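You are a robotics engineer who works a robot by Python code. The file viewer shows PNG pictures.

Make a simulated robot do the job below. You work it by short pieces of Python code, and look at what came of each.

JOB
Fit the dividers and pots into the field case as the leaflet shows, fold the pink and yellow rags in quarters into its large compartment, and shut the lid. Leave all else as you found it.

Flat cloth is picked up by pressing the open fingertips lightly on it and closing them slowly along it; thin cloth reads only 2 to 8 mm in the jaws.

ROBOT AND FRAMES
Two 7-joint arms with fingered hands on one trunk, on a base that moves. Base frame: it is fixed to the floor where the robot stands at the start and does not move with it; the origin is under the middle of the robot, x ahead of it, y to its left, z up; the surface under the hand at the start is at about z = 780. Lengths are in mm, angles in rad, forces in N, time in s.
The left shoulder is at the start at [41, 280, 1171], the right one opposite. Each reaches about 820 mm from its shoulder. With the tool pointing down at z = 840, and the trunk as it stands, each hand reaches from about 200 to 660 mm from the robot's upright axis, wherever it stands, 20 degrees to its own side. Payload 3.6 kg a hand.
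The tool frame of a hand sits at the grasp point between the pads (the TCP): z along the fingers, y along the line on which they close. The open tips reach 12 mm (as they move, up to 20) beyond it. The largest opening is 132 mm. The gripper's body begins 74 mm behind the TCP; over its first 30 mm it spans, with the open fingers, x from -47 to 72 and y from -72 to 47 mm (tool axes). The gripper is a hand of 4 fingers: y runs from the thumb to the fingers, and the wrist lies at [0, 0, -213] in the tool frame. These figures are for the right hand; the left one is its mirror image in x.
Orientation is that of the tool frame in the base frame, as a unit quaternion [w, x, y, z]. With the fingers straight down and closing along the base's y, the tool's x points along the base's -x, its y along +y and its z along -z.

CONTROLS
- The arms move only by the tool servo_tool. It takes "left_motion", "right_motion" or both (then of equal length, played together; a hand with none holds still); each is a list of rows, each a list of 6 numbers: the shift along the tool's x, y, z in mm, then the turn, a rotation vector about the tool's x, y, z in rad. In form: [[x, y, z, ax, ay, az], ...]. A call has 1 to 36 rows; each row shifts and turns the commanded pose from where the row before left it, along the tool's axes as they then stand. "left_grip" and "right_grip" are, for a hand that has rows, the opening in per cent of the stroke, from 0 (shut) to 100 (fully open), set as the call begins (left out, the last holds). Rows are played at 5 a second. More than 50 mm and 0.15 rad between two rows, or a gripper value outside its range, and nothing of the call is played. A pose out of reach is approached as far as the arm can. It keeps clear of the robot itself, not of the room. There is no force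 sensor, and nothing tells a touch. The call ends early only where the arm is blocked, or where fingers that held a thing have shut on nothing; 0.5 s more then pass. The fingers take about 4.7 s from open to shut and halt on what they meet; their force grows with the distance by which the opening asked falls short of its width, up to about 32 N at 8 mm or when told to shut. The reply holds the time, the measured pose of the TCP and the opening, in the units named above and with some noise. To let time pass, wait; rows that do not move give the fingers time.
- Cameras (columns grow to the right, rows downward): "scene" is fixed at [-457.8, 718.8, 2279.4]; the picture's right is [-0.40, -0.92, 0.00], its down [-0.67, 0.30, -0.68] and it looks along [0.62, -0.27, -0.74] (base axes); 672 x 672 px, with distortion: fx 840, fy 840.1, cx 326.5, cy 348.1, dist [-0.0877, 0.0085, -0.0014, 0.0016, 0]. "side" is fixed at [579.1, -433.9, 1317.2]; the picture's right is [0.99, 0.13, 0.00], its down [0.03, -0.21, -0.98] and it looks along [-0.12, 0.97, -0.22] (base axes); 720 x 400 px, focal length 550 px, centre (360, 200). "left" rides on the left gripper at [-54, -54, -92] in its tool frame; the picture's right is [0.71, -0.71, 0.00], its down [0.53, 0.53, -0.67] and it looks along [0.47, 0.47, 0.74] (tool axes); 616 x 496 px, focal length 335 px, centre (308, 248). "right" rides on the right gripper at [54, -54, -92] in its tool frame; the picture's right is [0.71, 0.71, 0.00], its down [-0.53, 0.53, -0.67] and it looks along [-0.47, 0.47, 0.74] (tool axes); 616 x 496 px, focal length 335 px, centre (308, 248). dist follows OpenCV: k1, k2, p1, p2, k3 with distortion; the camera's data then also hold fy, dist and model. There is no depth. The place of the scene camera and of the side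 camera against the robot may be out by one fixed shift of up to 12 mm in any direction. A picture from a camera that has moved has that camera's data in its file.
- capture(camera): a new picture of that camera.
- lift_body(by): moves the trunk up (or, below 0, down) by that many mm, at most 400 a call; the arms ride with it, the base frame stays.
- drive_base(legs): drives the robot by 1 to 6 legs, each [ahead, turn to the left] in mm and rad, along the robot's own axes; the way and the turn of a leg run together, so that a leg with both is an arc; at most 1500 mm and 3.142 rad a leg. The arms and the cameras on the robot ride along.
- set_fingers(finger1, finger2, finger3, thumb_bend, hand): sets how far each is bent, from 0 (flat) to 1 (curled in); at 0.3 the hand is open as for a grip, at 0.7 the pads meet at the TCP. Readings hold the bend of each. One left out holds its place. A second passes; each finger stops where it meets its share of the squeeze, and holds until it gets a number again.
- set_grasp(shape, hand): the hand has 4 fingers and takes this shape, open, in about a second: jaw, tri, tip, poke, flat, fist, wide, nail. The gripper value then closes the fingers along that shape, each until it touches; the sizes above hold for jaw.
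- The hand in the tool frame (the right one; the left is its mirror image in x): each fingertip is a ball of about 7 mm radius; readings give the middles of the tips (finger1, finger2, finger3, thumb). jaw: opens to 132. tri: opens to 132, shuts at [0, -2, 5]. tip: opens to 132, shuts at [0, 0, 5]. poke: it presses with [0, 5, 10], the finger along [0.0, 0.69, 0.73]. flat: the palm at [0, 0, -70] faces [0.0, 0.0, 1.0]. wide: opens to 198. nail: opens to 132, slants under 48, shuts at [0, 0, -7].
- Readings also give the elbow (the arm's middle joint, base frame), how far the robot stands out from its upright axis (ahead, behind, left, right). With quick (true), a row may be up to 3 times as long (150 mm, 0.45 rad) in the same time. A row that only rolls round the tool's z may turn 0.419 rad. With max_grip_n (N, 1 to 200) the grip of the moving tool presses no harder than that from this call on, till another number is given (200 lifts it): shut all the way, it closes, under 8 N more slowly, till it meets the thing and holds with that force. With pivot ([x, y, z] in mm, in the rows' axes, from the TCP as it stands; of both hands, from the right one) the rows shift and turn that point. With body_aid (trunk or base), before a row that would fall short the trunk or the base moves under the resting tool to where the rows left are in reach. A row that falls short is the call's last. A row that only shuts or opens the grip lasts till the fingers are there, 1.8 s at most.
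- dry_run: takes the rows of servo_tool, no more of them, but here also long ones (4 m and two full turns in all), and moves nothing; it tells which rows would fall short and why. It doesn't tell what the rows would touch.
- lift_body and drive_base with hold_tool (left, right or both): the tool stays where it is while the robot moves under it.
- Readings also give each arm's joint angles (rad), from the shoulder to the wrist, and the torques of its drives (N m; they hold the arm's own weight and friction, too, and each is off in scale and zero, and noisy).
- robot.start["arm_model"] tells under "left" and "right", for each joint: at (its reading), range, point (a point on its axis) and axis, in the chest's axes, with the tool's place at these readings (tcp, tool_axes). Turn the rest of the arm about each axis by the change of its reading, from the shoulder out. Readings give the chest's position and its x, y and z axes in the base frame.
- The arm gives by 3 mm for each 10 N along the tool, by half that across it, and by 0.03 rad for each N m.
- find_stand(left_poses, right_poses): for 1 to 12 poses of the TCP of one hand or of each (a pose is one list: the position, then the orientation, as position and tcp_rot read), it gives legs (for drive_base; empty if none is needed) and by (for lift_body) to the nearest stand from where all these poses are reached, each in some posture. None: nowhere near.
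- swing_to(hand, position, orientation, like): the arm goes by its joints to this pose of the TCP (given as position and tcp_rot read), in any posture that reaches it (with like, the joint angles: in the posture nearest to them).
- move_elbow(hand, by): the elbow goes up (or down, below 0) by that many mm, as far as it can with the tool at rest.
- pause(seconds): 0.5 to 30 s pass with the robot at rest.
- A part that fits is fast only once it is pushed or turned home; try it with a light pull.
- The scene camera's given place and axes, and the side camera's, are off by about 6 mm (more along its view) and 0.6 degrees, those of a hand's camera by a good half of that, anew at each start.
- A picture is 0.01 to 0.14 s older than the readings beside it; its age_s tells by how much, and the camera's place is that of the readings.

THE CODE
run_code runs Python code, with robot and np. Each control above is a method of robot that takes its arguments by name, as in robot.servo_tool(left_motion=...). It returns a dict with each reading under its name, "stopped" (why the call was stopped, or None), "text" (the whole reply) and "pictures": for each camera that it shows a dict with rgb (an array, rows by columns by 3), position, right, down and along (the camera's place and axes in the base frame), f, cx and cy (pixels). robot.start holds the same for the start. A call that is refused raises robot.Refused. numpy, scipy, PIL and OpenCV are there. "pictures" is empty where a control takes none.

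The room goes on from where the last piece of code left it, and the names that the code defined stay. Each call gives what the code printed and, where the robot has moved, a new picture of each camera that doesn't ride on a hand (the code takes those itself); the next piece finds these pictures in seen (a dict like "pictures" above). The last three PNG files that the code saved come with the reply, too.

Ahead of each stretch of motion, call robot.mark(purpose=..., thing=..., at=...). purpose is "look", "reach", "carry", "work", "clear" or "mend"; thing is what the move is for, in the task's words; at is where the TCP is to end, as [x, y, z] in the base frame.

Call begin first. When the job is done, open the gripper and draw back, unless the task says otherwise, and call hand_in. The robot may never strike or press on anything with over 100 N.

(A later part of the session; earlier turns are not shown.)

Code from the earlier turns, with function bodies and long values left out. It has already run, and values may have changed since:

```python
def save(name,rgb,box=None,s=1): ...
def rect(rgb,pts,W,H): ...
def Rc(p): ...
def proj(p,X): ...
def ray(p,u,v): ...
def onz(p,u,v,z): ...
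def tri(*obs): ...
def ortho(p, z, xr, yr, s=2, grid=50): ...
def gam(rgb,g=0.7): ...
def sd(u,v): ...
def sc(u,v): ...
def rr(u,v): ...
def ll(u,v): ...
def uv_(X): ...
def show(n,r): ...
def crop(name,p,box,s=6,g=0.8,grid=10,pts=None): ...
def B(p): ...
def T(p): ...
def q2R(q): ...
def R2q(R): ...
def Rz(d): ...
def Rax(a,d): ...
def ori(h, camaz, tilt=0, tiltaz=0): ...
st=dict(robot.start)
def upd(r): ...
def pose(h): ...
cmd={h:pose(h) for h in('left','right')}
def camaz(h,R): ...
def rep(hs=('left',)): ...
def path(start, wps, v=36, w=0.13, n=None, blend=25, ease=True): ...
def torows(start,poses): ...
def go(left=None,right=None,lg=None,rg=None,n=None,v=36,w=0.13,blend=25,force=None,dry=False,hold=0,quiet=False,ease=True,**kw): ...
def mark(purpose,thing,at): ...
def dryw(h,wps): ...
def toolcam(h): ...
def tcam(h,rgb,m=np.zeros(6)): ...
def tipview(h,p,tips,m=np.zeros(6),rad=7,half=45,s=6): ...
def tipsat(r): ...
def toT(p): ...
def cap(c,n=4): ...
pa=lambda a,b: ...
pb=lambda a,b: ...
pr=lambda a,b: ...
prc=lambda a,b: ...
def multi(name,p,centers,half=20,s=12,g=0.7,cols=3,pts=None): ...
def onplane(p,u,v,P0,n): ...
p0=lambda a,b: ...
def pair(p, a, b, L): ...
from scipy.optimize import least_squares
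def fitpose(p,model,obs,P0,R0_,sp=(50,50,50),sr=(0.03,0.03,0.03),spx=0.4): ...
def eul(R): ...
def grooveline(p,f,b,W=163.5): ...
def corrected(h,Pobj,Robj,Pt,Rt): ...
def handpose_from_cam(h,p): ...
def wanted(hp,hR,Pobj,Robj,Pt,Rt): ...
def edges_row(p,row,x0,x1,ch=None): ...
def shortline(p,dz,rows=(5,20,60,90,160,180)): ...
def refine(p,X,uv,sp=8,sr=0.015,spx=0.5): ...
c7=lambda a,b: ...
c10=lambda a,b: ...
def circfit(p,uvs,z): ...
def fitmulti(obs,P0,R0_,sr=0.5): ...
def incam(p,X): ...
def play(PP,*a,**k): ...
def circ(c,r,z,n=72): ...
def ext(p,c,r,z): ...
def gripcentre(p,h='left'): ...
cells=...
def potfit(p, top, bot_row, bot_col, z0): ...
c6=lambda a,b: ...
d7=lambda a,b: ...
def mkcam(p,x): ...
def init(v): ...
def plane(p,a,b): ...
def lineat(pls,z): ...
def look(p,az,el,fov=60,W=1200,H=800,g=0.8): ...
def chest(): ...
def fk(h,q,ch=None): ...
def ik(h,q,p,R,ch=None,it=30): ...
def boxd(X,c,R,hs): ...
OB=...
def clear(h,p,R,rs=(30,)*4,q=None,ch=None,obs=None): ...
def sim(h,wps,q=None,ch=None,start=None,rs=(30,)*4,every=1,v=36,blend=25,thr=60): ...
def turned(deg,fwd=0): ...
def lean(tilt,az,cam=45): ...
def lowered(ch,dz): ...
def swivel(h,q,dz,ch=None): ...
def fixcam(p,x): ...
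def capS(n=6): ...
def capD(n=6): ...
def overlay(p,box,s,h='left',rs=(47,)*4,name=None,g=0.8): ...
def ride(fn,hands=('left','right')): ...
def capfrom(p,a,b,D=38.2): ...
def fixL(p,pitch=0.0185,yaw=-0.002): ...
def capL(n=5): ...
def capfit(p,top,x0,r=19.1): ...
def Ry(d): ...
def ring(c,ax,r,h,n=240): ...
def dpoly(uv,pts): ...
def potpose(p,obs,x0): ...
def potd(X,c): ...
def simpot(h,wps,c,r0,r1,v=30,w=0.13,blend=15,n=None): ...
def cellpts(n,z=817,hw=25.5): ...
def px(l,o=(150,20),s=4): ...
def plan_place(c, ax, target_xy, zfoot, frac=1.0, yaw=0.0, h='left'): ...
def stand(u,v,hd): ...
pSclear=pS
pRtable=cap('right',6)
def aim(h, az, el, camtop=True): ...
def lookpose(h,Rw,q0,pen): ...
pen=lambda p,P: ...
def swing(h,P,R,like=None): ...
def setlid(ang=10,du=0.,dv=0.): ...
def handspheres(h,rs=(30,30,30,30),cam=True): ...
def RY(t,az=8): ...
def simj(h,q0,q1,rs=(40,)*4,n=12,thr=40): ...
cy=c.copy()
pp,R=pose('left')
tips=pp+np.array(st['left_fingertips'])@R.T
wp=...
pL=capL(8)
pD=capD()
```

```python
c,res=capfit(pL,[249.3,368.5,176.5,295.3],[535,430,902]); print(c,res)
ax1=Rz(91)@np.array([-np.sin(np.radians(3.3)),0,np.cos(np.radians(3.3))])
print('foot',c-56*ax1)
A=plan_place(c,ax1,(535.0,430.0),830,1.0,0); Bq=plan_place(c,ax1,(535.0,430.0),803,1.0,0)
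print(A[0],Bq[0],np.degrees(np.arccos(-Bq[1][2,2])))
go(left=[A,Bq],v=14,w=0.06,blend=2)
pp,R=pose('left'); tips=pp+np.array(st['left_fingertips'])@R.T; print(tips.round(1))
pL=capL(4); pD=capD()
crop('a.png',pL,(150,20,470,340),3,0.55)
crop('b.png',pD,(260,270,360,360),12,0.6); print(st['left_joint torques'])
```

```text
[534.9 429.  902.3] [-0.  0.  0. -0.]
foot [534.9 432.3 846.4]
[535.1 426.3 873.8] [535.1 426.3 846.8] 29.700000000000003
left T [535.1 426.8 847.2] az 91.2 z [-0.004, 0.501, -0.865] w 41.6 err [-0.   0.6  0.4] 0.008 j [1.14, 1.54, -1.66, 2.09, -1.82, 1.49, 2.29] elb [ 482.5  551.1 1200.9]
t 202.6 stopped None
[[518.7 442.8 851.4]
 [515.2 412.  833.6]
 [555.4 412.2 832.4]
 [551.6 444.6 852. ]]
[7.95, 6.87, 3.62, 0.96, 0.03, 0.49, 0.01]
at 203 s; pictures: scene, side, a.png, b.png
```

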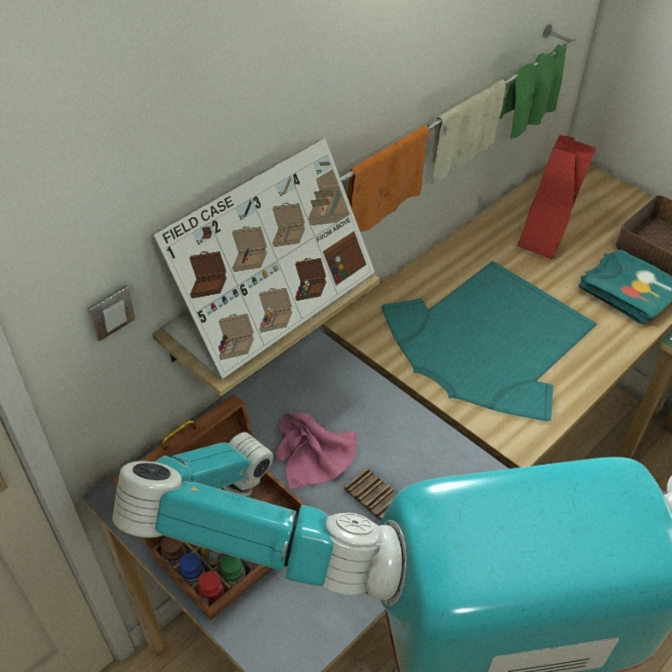

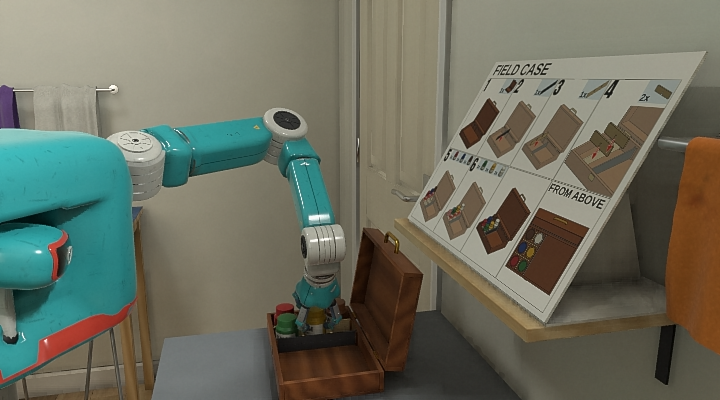

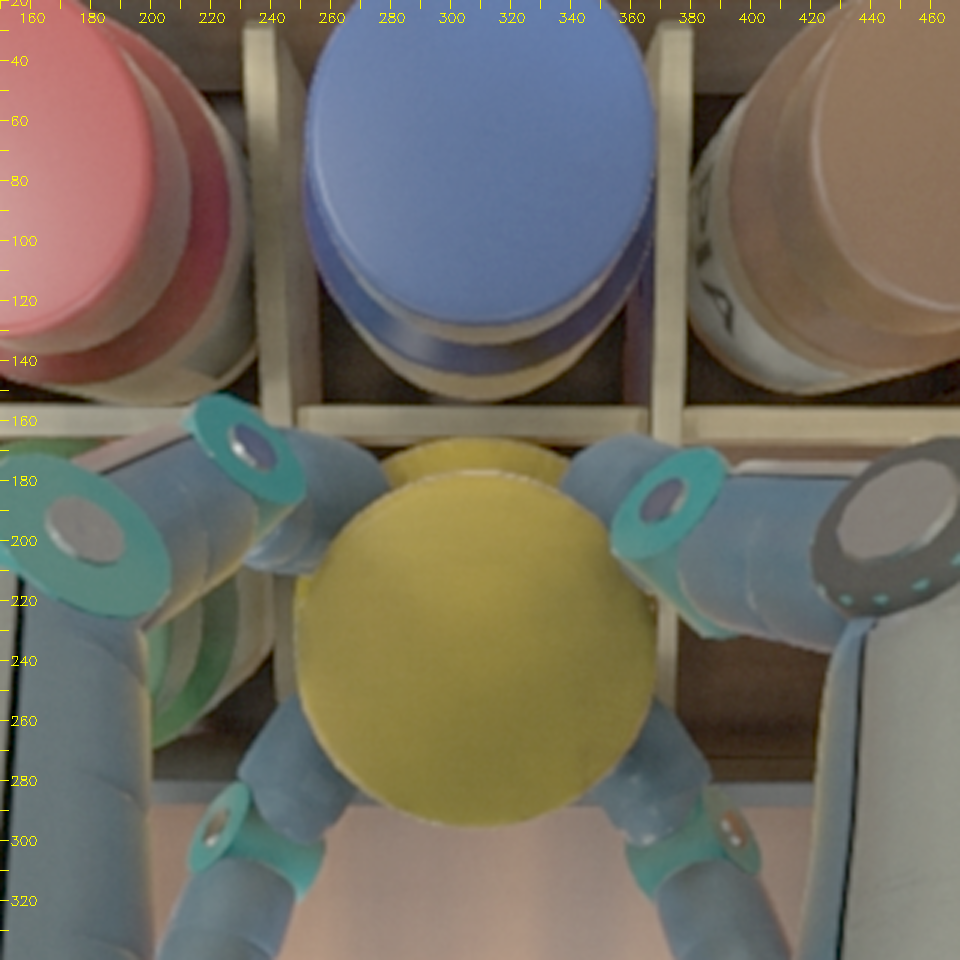

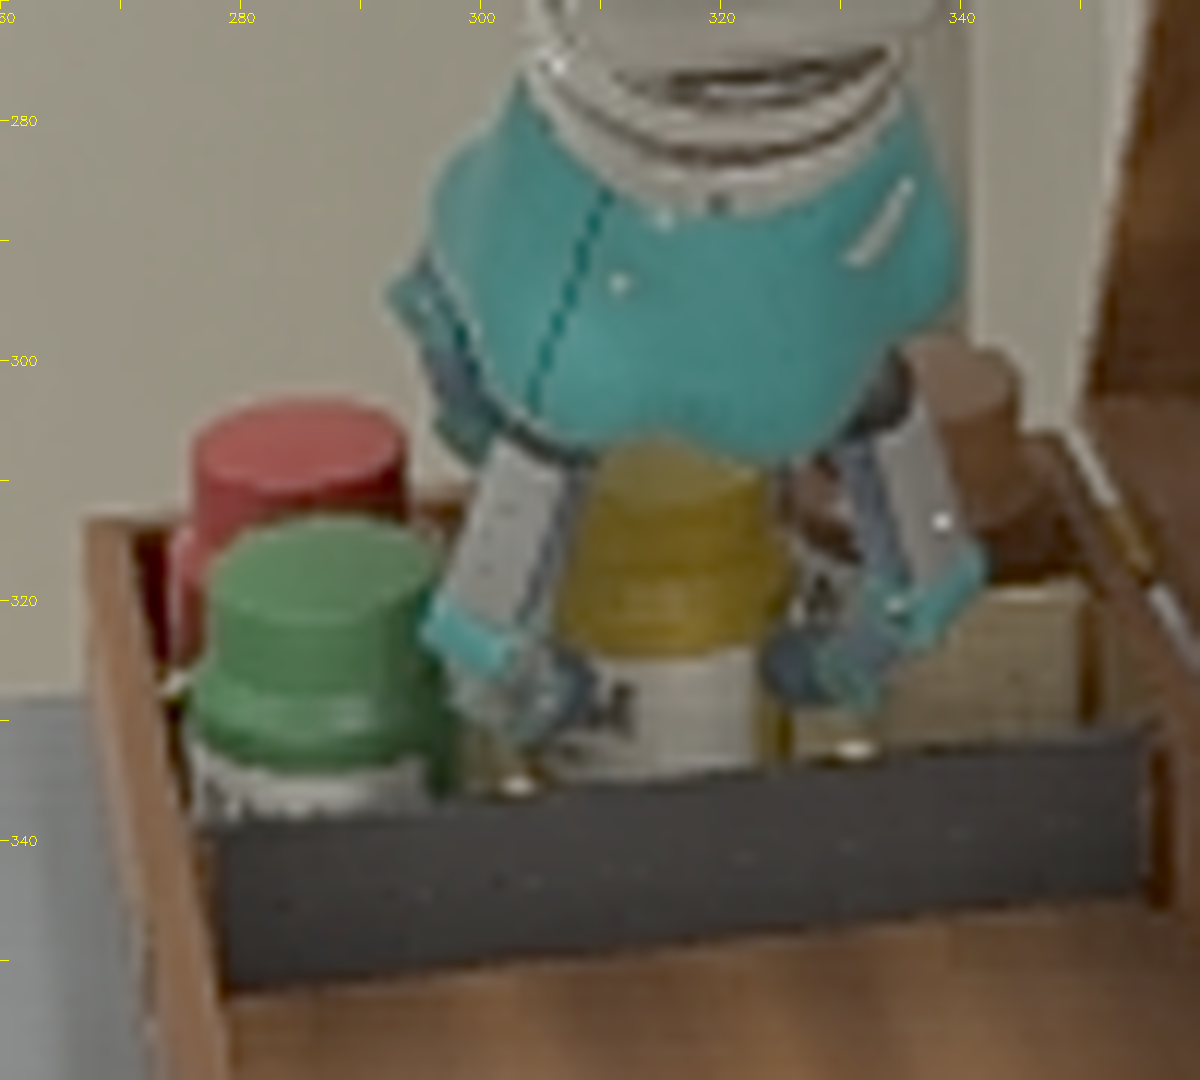

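```python
go(left=[(cmd['left'][0]+[0,0,-6],cmd['left'][1])],n=2)
mark('clear','yellow pot',(535,400,890))
try: go(left=[cmd['left']],lg=42,n=1,hold=1)
except RuntimeError as e: print(e)
print(st['left_bend'],st['left_fingertips'])
pL=capL(4); pD=capD()
crop('a.png',pL,(150,20,470,340),3,0.55)
crop('b.png',pD,(260,270,360,360),12,0.6)
# white pot from the clear scene picture and the right camera
print(onz(pSclear,427,502.5,835.5), onz(pRtable,231,175,835.5))
```

```text
left T [534.5 426.8 840.8] az 91.2 z [-0.004, 0.501, -0.865] w 41.6 err [-0.6  0.6 -0. ] 0.008 j [1.12, 1.52, -1.66, 2.08, -1.83, 1.48, 2.3] elb [ 485.   549.1 1196.9]
t 203.4 stopped None
left T [534.4 426.9 841.2] az 91.2 z [-0.004, 0.501, -0.865] w 55.7 err [-0.7  0.6  0.4] 0.008 j [1.12, 1.53, -1.66, 2.08, -1.83, 1.48, 2.3] elb [ 484.2  549.6 1196.8]
t 204.7 stopped None
[0.54, 0.53, 0.53, 0.53] [[-34.5, 0.0, 5.3], [0.3, 33.2, 5.4], [35.2, -0.3, 5.8], [-0.5, -33.4, 3.8]]
[316.3  56.6 835.5] [311.9  60.1 835.5]
at 205 s; pictures: scene, side, a.png, b.png
```

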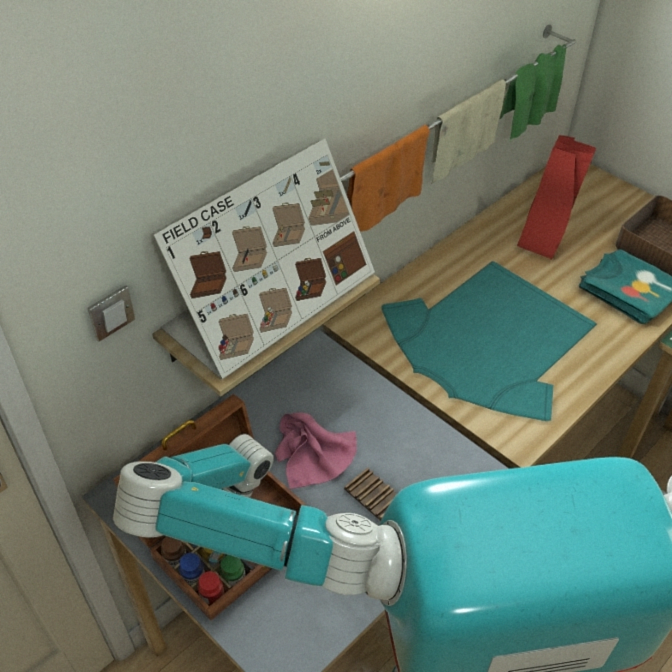

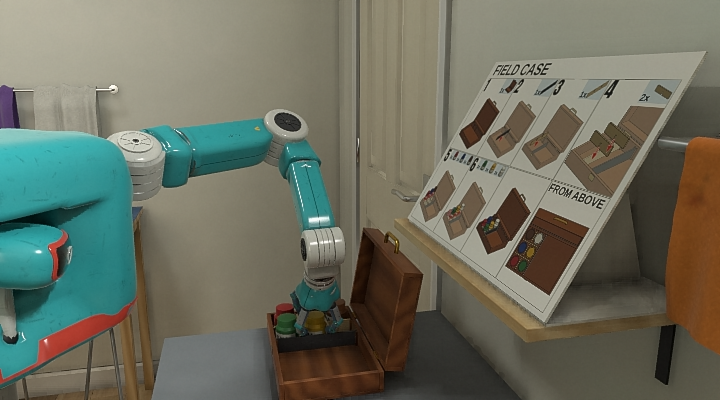

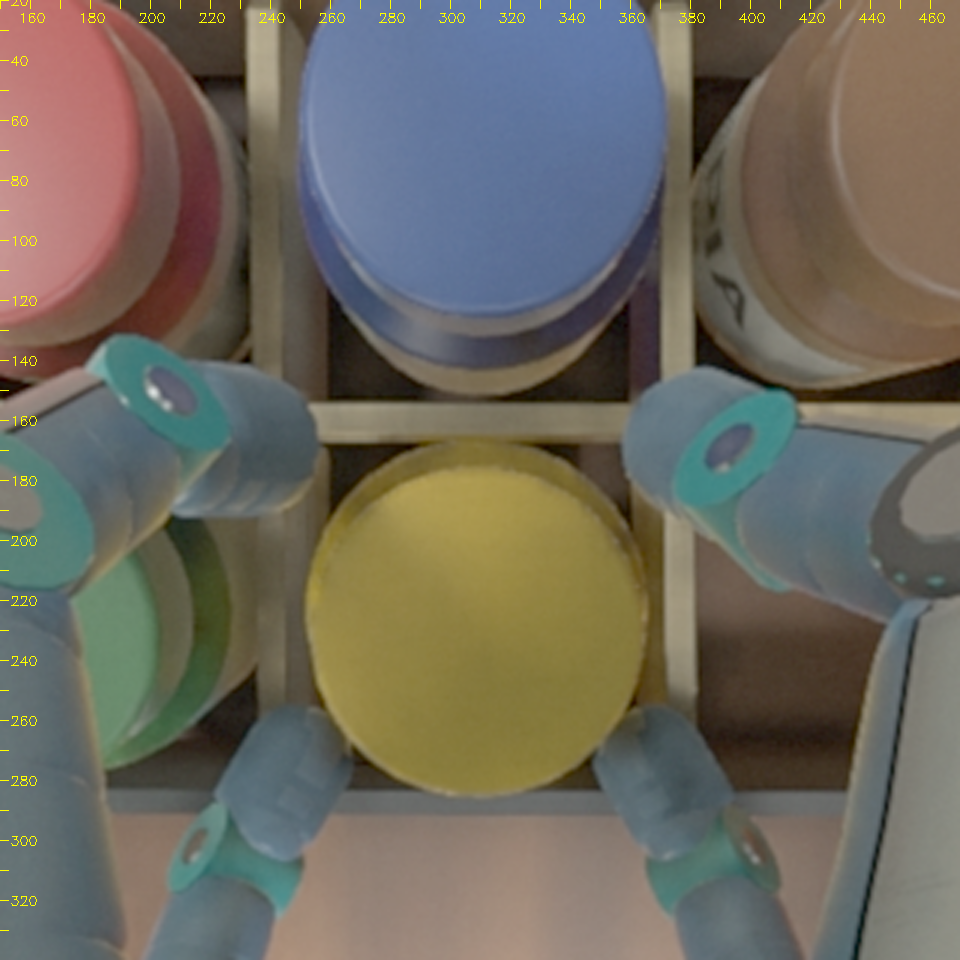

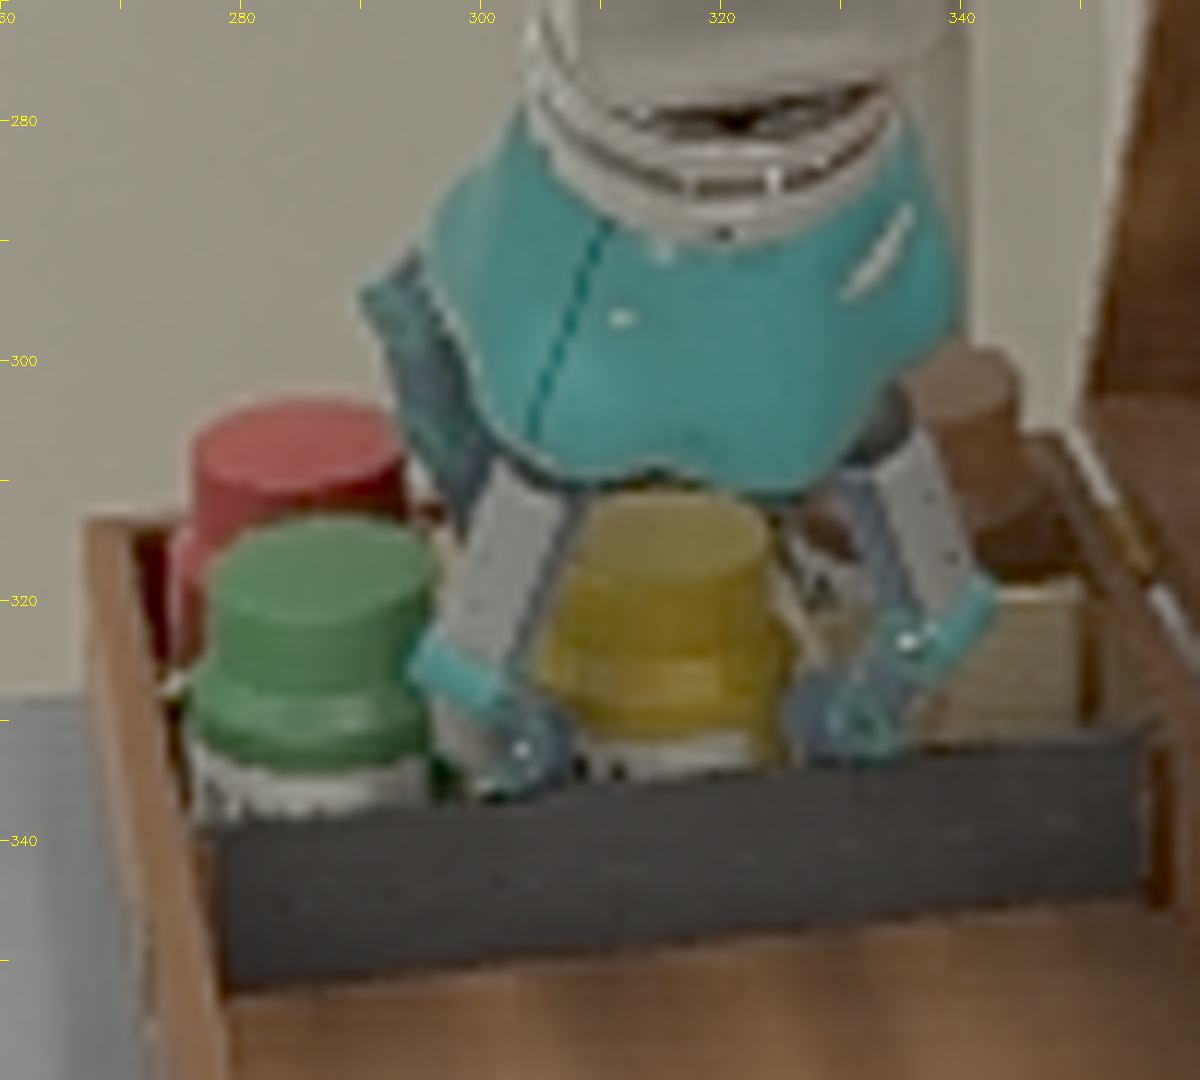

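```python
Rw=ori('left',20)
wp=[(cmd['left'][0]+[0,-3,45],cmd['left'][1]),((500,300,925),ori('left',65,15,70)),((345,95,915),Rw),((317,59,880),Rw)]
q=sim('left',wp,rs=(35,)*4,every=1,thr=25,blend=15)
dryw('left',wp+[((317,59,833),Rw)]);
```

```text
0 [535. 425. 857.] elb [ 482.  553. 1205.] q [1.15, 1.55, -1.65, 2.1, -1.79, 1.5, 2.28] e0.000 {'case': (12, 'hand9')}
1 [534. 418. 885.] elb [ 477.  557. 1217.] q [1.2, 1.59, -1.62, 2.14, -1.74, 1.56, 2.26] e0.000 {}
2 [526. 391. 896.] elb [ 480.  552. 1221.] q [1.24, 1.58, -1.59, 2.2, -1.73, 1.55, 2.22] e0.000 {}
3 [518. 362. 905.] elb [ 484.  544. 1222.] q [1.27, 1.55, -1.56, 2.24, -1.71, 1.54, 2.18] e0.000 {}
4 [510. 333. 914.] elb [ 490.  534. 1223.] q [1.3, 1.52, -1.53, 2.28, -1.7, 1.52, 2.14] e0.000 {}
5 [501. 305. 923.] elb [ 495.  523. 1224.] q [1.33, 1.49, -1.5, 2.3, -1.68, 1.5, 2.1] e0.000 {}
6 [483. 277. 924.] elb [ 505.  504. 1220.] q [1.34, 1.42, -1.48, 2.33, -1.67, 1.5, 2.09] e0.000 {}
7 [463. 251. 923.] elb [ 515.  481. 1213.] q [1.36, 1.33, -1.47, 2.35, -1.67, 1.49, 2.09] e0.000 {}
8 [442. 224. 921.] elb [ 523.  455. 1206.] q [1.37, 1.24, -1.46, 2.36, -1.67, 1.48, 2.09] e0.000 {}
9 [422. 197. 920.] elb [ 529.  427. 1199.] q [1.39, 1.15, -1.45, 2.35, -1.67, 1.47, 2.07] e0.000 {}
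10 [402. 170. 919.] elb [ 532.  397. 1192.] q [1.4, 1.05, -1.44, 2.33, -1.67, 1.46, 2.05] e0.000 {}
11 [381. 143. 917.] elb [ 532.  368. 1186.] q [1.41, 0.96, -1.43, 2.31, -1.68, 1.45, 2.01] e0.000 {}
12 [361. 116. 916.] elb [ 530.  339. 1179.] q [1.42, 0.86, -1.43, 2.27, -1.68, 1.43, 1.97] e0.000 {}
13 [342.  91. 910.] elb [ 524.  311. 1170.] q [1.43, 0.77, -1.43, 2.21, -1.7, 1.42, 1.93] e0.000 {}
14 [325.  70. 890.] elb [ 515.  282. 1154.] q [1.42, 0.66, -1.46, 2.14, -1.74, 1.41, 1.96] e0.000 {}
15 [317.  59. 880.] elb [ 509.  269. 1146.] q [1.41, 0.61, -1.47, 2.1, -1.77, 1.4, 1.98] e0.000 {}
every row is in reach
left fingertips at the last pose, as now bent (base frame): [[280.0, 199.0, 825.0], [243.0, 168.0, 825.0], [274.0, 130.0, 825.0], [311.0, 162.0, 825.0]]
at 205 s; pictures: scene, side
```

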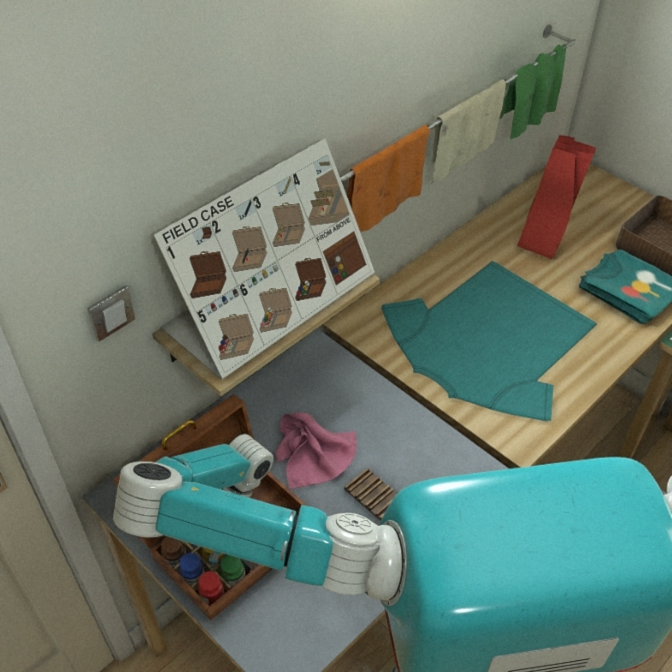

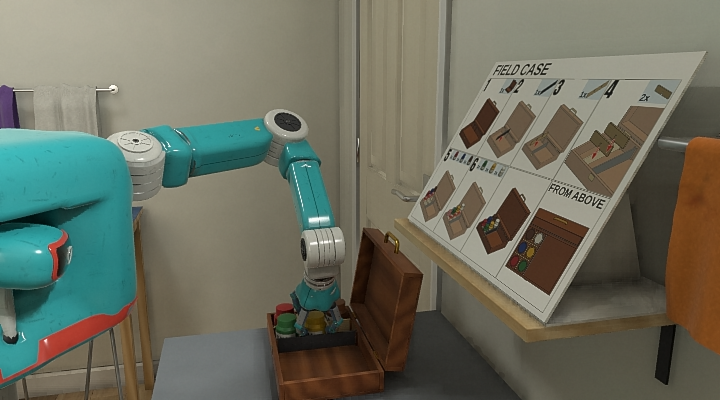

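```python
mark('reach','white pot',(317,59,833))
go(left=wp,blend=15,lg=44)
pL=capL(6)
pts=np.vstack([proj(pL,circ((316,59),19,835.5,24)),proj(pL,circ((316,59),23,779,24))])
crop('a.png',pL,(200,40,420,260),5,1.3,pts=pts)
```

```text
left T [316.1  59.2 876.8] az 20.1 z [0.003, 0.003, -1.0] w 58.5 err [-0.9  0.2 -3.2] 0.005 j [1.4, 0.6, -1.47, 2.1, -1.78, 1.41, 1.98] elb [ 508.2  267.3 1144. ]
t 208.3 stopped None
at 208 s; pictures: scene, side, a.png
```

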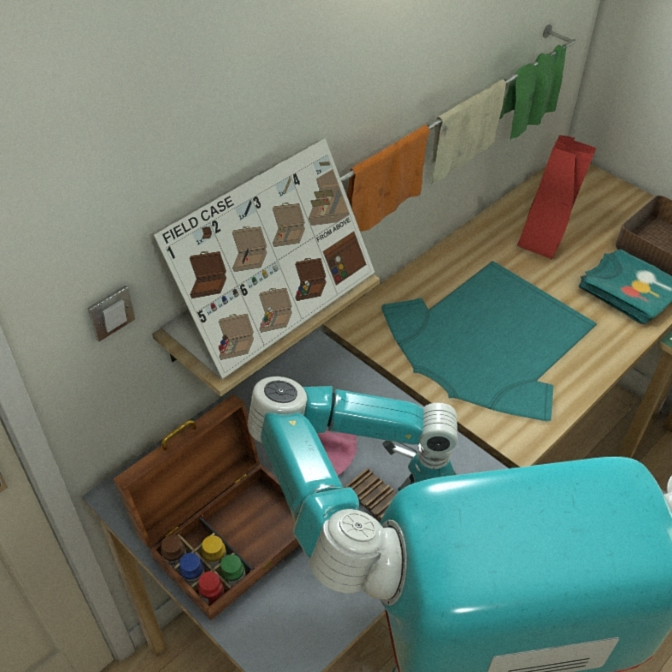

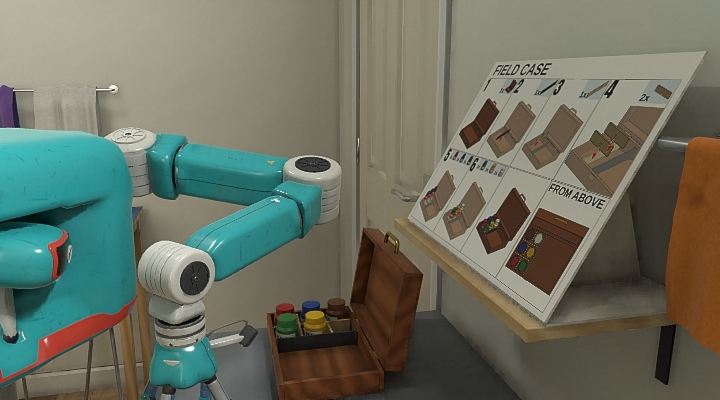

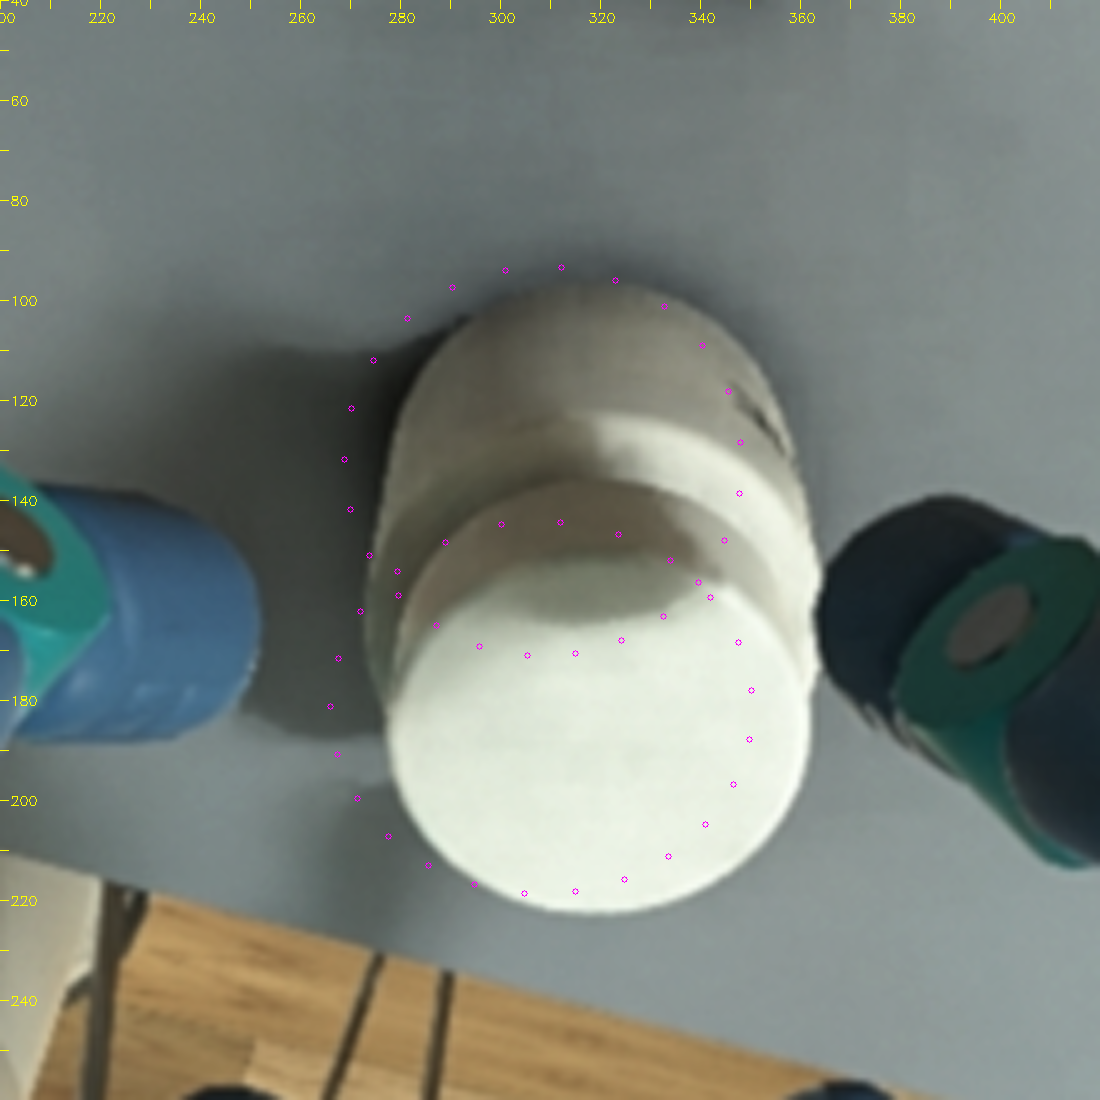

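```python
c,res=capfit(pL,[277.9,361.8,150.5,222.2],[316,55,836]); print(c,res); cb=c.copy()
ft=least_squares(lambda x:np.r_[ext(pL,x,23,c[2]-56)[2]-96.3,ext(pL,x,23,c[2]-56)[:2].mean()-318.3],[316,55]).x; print('foot',ft)
Pg=np.array([c[0]+0.9,c[1]-0.2,c[2]-2.5+3.0])
go(left=[((Pg[0],Pg[1],862),Rw),(Pg,Rw)],v=22,blend=5)
pL=capL(4); pp,R=pose('left'); tips=pp+np.array(st['left_fingertips'])@R.T; print(tips.mean(0))
crop('a.png',pL,(170,100,470,400),3,1.2,pts=np.vstack([proj(pL,circ(cb[:2],19.1,cb[2],36)),proj(pL,tips)]))
```

```text
[314.8  52.9 834.2] [ 0.4 -0.4 -0.5  0.5]
foot [316.3  53.1]
left T [315.   53.4 831.9] az 20.1 z [0.005, 0.004, -1.0] w 58.5 err [-0.8  0.7 -2.8] 0.006 j [1.33, 0.55, -1.53, 2.03, -1.88, 1.37, 1.96] elb [ 500.9  262.5 1115. ]
t 209.4 stopped None
[314.9  53.1 826.5]
at 209 s; pictures: scene, side, a.png
```

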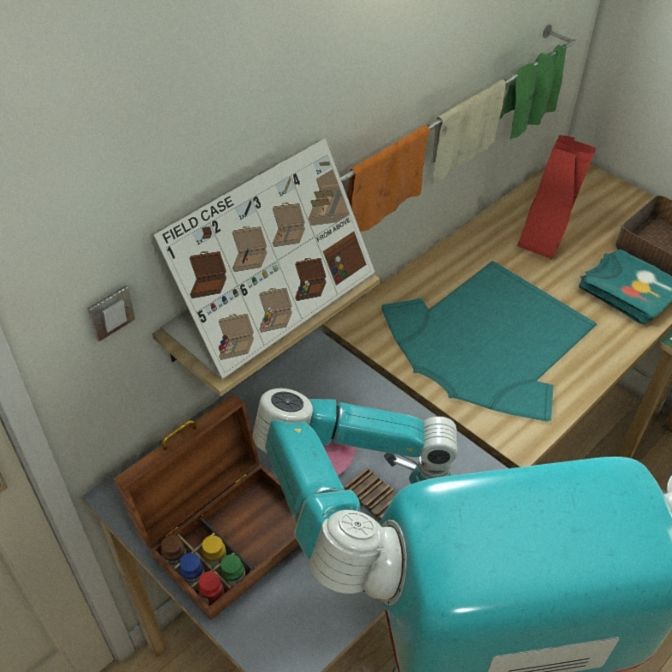

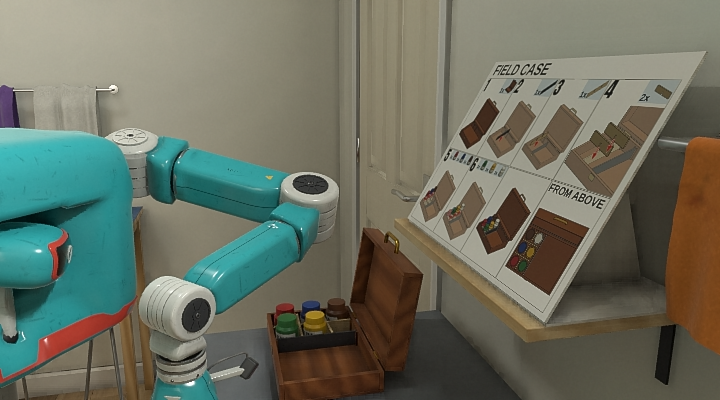

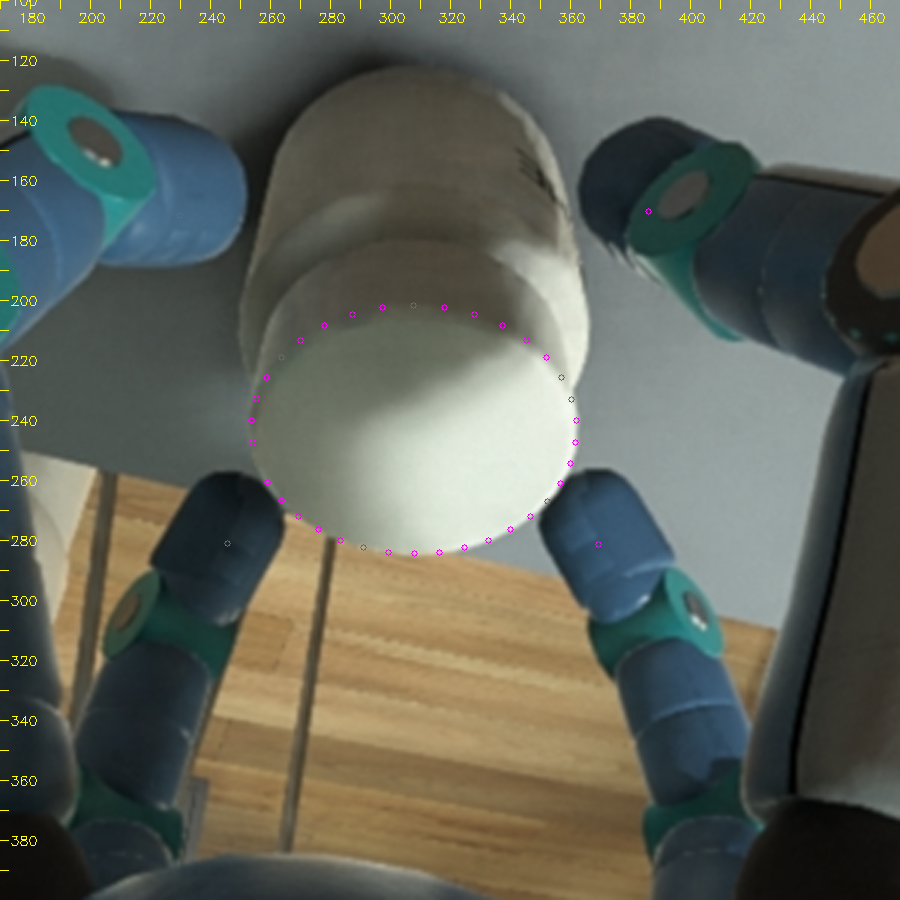

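```python
go(left=[cmd['left']],lg=0,force=18,n=1,hold=2)
print(st['left_bend'],st['left_fingertips'])
mark('carry','white pot',(590,432,840))
Rv=ori('left',91)
wp=[((320,64,880),Rw),((380,130,915),ori('left',35)),((560,340,915),ori('left',85)),((588,425,905),Rv),((590.5,431.5,890),Rv)]
q=sim('left',wp+[((590.5,431.5,841),Rv)],rs=(24,)*4,every=1,thr=20,blend=15)
```

```text
left T [315.1  53.1 833. ] az 20.1 z [0.003, 0.003, -1.0] w 30.2 err [-0.6  0.4 -1.7] 0.005 j [1.33, 0.55, -1.53, 2.03, -1.87, 1.37, 1.96] elb [ 501.4  263.3 1115.1]
t 211.9 stopped None
[0.61, 0.6, 0.61, 0.61] [[-23.4, -0.6, 5.8], [0.4, 23.0, 6.0], [22.1, -0.2, 5.1], [0.0, -21.4, 4.1]]
0 [317.  57. 851.] elb [ 506.  268. 1125.] q [1.35, 0.58, -1.51, 2.06, -1.84, 1.38, 1.96] e0.000 {}
1 [323.  67. 880.] elb [ 513.  279. 1144.] q [1.39, 0.64, -1.46, 2.13, -1.78, 1.41, 1.97] e0.000 {}
2 [343.  89. 893.] elb [ 523.  310. 1156.] q [1.38, 0.75, -1.44, 2.19, -1.75, 1.42, 2.02] e0.000 {}
3 [364. 113. 906.] elb [ 530.  345. 1167.] q [1.38, 0.87, -1.42, 2.25, -1.72, 1.42, 2.05] e0.000 {}
4 [386. 137. 915.] elb [ 533.  381. 1178.] q [1.36, 0.99, -1.4, 2.29, -1.69, 1.41, 2.07] e0.000 {}
5 [408. 162. 915.] elb [ 530.  419. 1184.] q [1.33, 1.11, -1.39, 2.32, -1.69, 1.39, 2.08] e0.000 {}
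6 [430. 188. 915.] elb [ 524.  455. 1191.] q [1.3, 1.22, -1.38, 2.33, -1.68, 1.36, 2.08] e0.000 {}
7 [452. 214. 915.] elb [ 514.  488. 1200.] q [1.26, 1.34, -1.38, 2.33, -1.67, 1.33, 2.07] e0.000 {}
8 [475. 240. 915.] elb [ 501.  517. 1209.] q [1.23, 1.44, -1.38, 2.31, -1.65, 1.29, 2.05] e0.000 {}
9 [497. 266. 915.] elb [ 487.  542. 1217.] q [1.2, 1.53, -1.38, 2.27, -1.63, 1.26, 2.03] e0.000 {}
10 [519. 292. 915.] elb [ 473.  561. 1225.] q [1.18, 1.61, -1.39, 2.23, -1.6, 1.23, 2.01] e0.000 {}
11 [542. 318. 915.] elb [ 460.  576. 1232.] q [1.15, 1.68, -1.39, 2.17, -1.56, 1.2, 1.98] e0.000 {}
12 [561. 346. 914.] elb [ 449.  588. 1239.] q [1.13, 1.74, -1.4, 2.11, -1.53, 1.17, 1.95] e0.000 {}
13 [572. 377. 911.] elb [ 434.  601. 1246.] q [1.1, 1.8, -1.42, 2.07, -1.5, 1.13, 1.87] e0.000 {}
14 [583. 409. 907.] elb [ 422.  610. 1252.] q [1.06, 1.85, -1.44, 2.02, -1.46, 1.08, 1.79] e0.000 {}
15 [590. 430. 890.] elb [ 420.  613. 1250.] q [1.02, 1.86, -1.48, 1.97, -1.46, 1.02, 1.74] e0.000 {}
16 [590. 432. 858.] elb [ 431.  607. 1237.] q [0.98, 1.8, -1.51, 1.94, -1.5, 0.95, 1.76] e0.000 {}
17 [590. 432. 841.] elb [ 437.  603. 1229.] q [0.96, 1.77, -1.53, 1.92, -1.53, 0.91, 1.77] e0.000 {'case': (8, 'hand0'), 'lidB': (10, 'hand57')}
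at 212 s; pictures: scene, side
```

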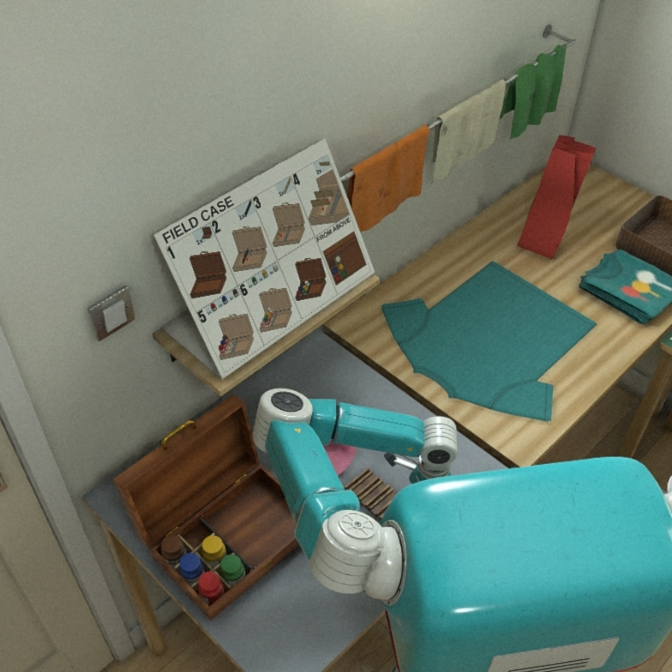

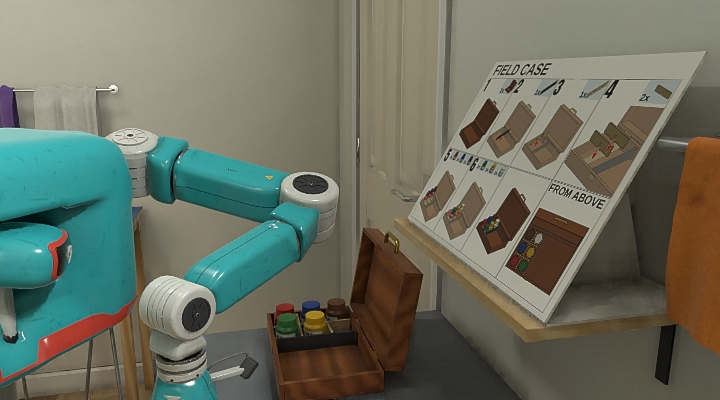

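```python
go(left=wp,blend=15)
print(st['left_bend'],st['left_fingertips'])
pL=capL(8)
crop('a.png',pL,(150,20,470,340),4,0.7,pts=np.vstack([proj(pL,cellpts(n)) for n in cells]))
pD=capD(); crop('b.png',pD,(260,250,380,360),8,0.6)
```

```text
left T [590.6 431.7 890.7] az 90.9 z [0.003, 0.005, -1.0] w 29.8 err [0.1 0.2 0.7] 0.006 j [0.99, 1.86, -1.44, 1.97, -1.47, 1.02, 1.74] elb [ 419.3  613.8 1251.9]
t 215.6 stopped None
[0.6, 0.6, 0.61, 0.61] [[-23.4, -0.6, 5.8], [0.4, 23.0, 6.0], [22.1, -0.2, 5.1], [-0.1, -20.0, 5.7]]
at 216 s; pictures: scene, side, a.png, b.png
```

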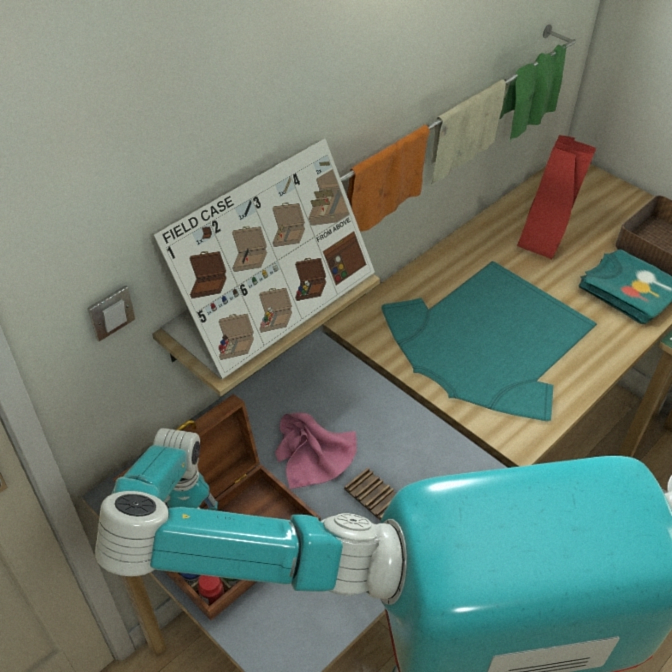

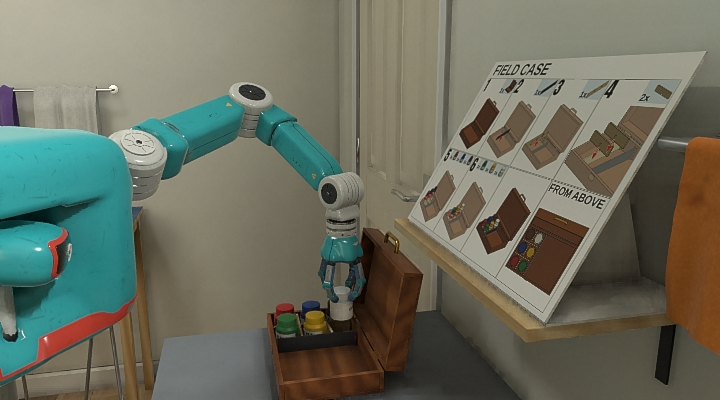

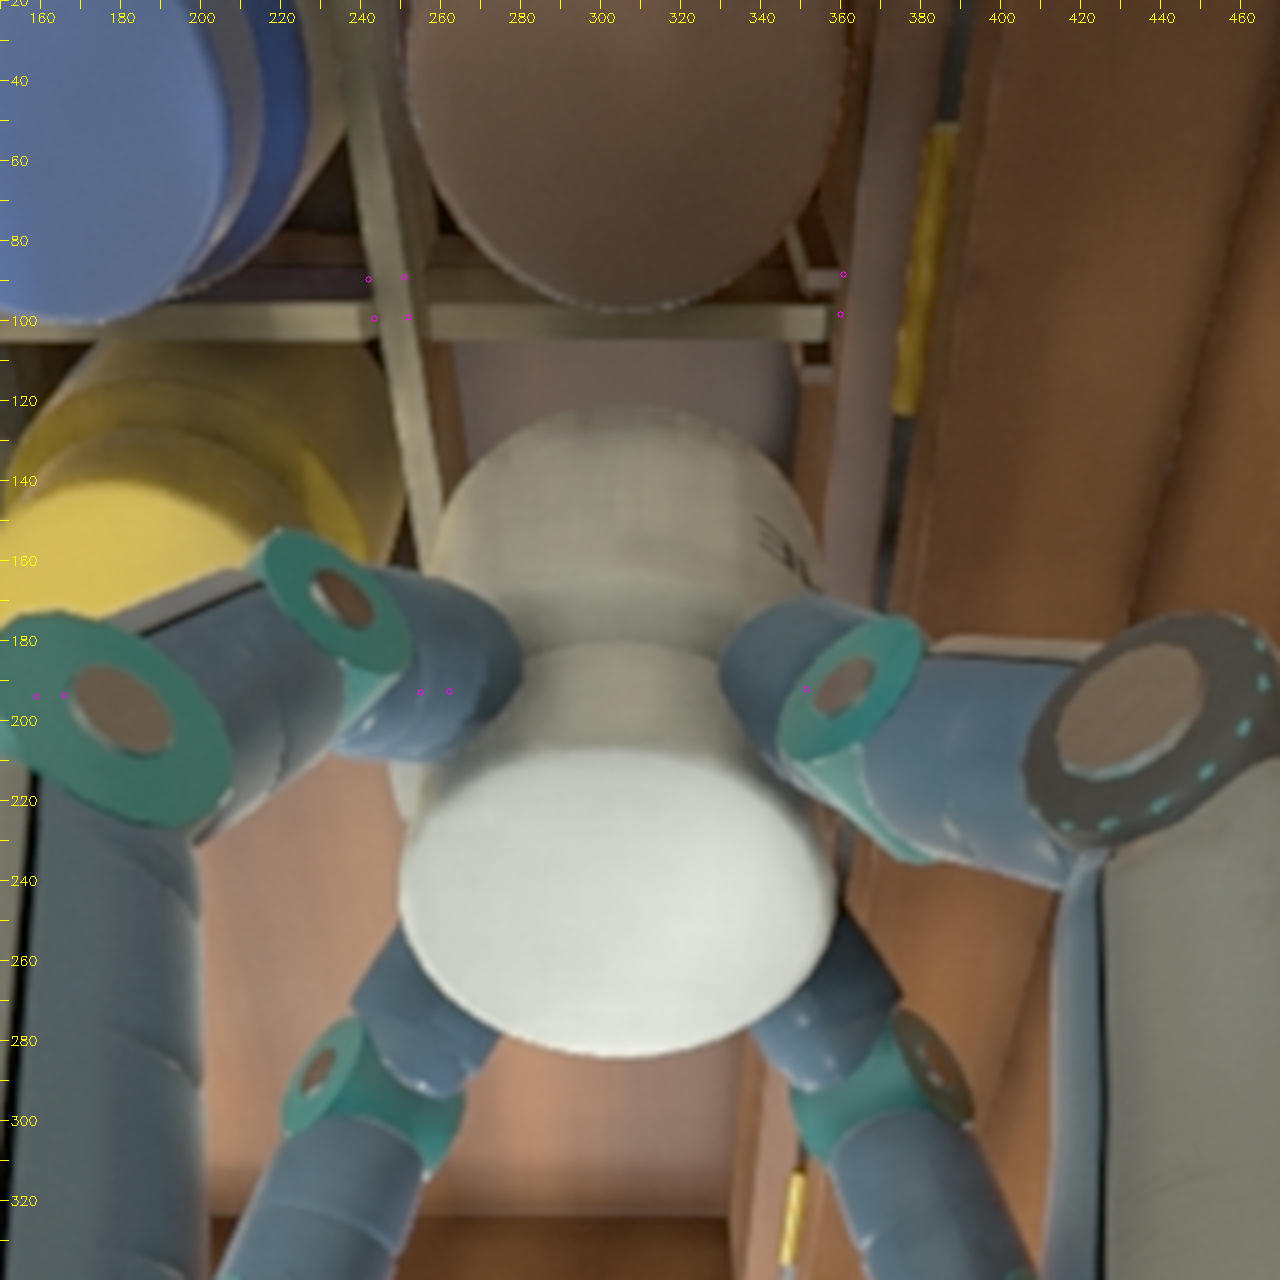

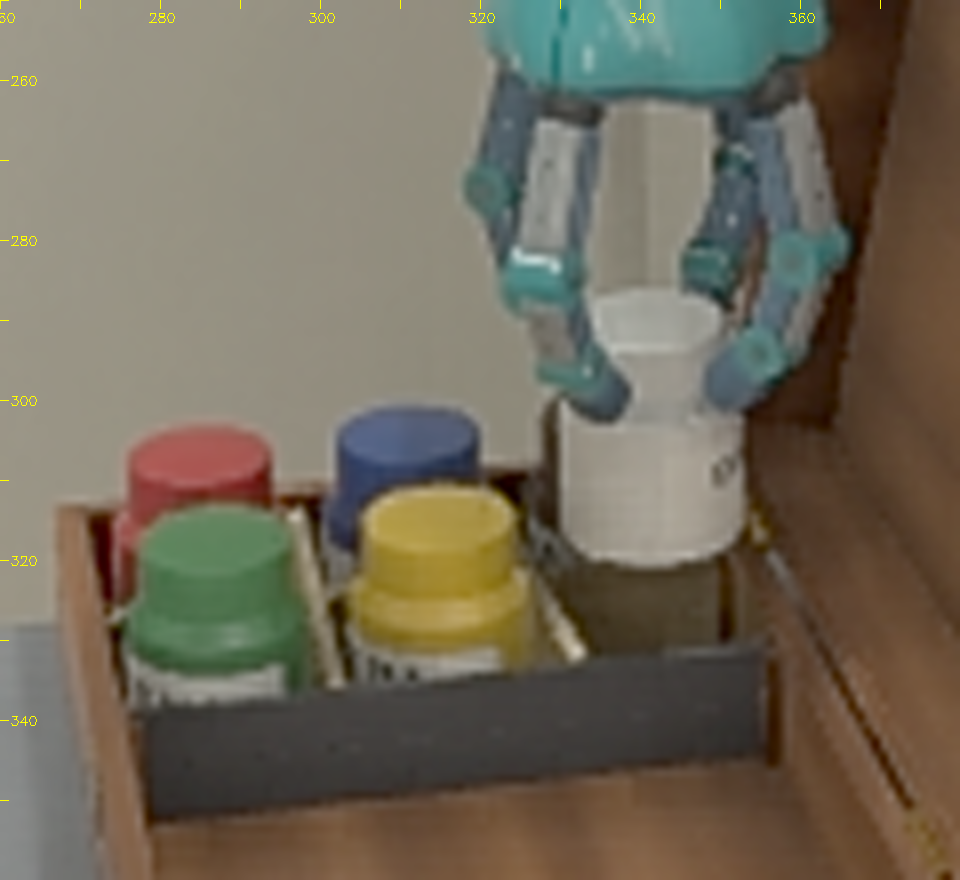

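```python
obs=[(19.1,0,px([(400,895),(618,746),(836,895),(618,1057),(450,792),(785,792),(465,1005),(770,1008)])),(22.8,55.5,px([(626,404),(520,436),(735,436),(455,495),(797,497)]))]
c,ax,res=potpose(pL,obs,[590,431,892,0,0]); print(c,ax.round(3).tolist(),res,'foot',c-56*ax)
for n,(x,y),z in (('cross corner',(419,341),817),('short further',(441,500),817),('back rim inner',(833,440),821.5)): print(n,onz(pL,*px([(x,y)])[0],z))
ft=c-56*ax; ax1=np.array([0,0,1.])+0.5*(ax-[0,0,1]); ax1/=np.linalg.norm(ax1); c1=ft+56*ax1
A=plan_place(c1,ax1,(590.6,429.9),829,1.0,0); Bq=plan_place(c1,ax1,(590.6,429.9),797,1.0,0)
print(A[0],Bq[0])
go(left=[A,Bq],v=14,w=0.06,blend=2)
pL=capL(4); pD=capD()
crop('a.png',pL,(150,20,470,340),3,0.7)
crop('b.png',pD,(260,250,380,360),8,0.6)
```

```text
[589.7 430.1 892.9] [-0.012, -0.05, 0.999] [ 0.5 -1.7  0.3  0.4  0.8  1.2 -0.4 -0.8  0.2 -0.7 -0.1  0.3  0.1] foot [590.4 432.9 836.9]
cross corner [565.4 455.1 817. ]
short further [566.4 435.4 817. ]
back rim inner [615.5 445.5 821.5]
[591.  429.9 882.1] [591.  429.9 850.1]
left T [590.7 430.9 850.8] az 90.8 z [-0.003, -0.019, -1.0] w 29.8 err [-0.3  1.   0.7] 0.008 j [0.92, 1.8, -1.48, 1.92, -1.5, 0.92, 1.74] elb [ 431.6  606.9 1235.8]
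t 216.9 stopped None
at 217 s; pictures: scene, side, a.png, b.png
```

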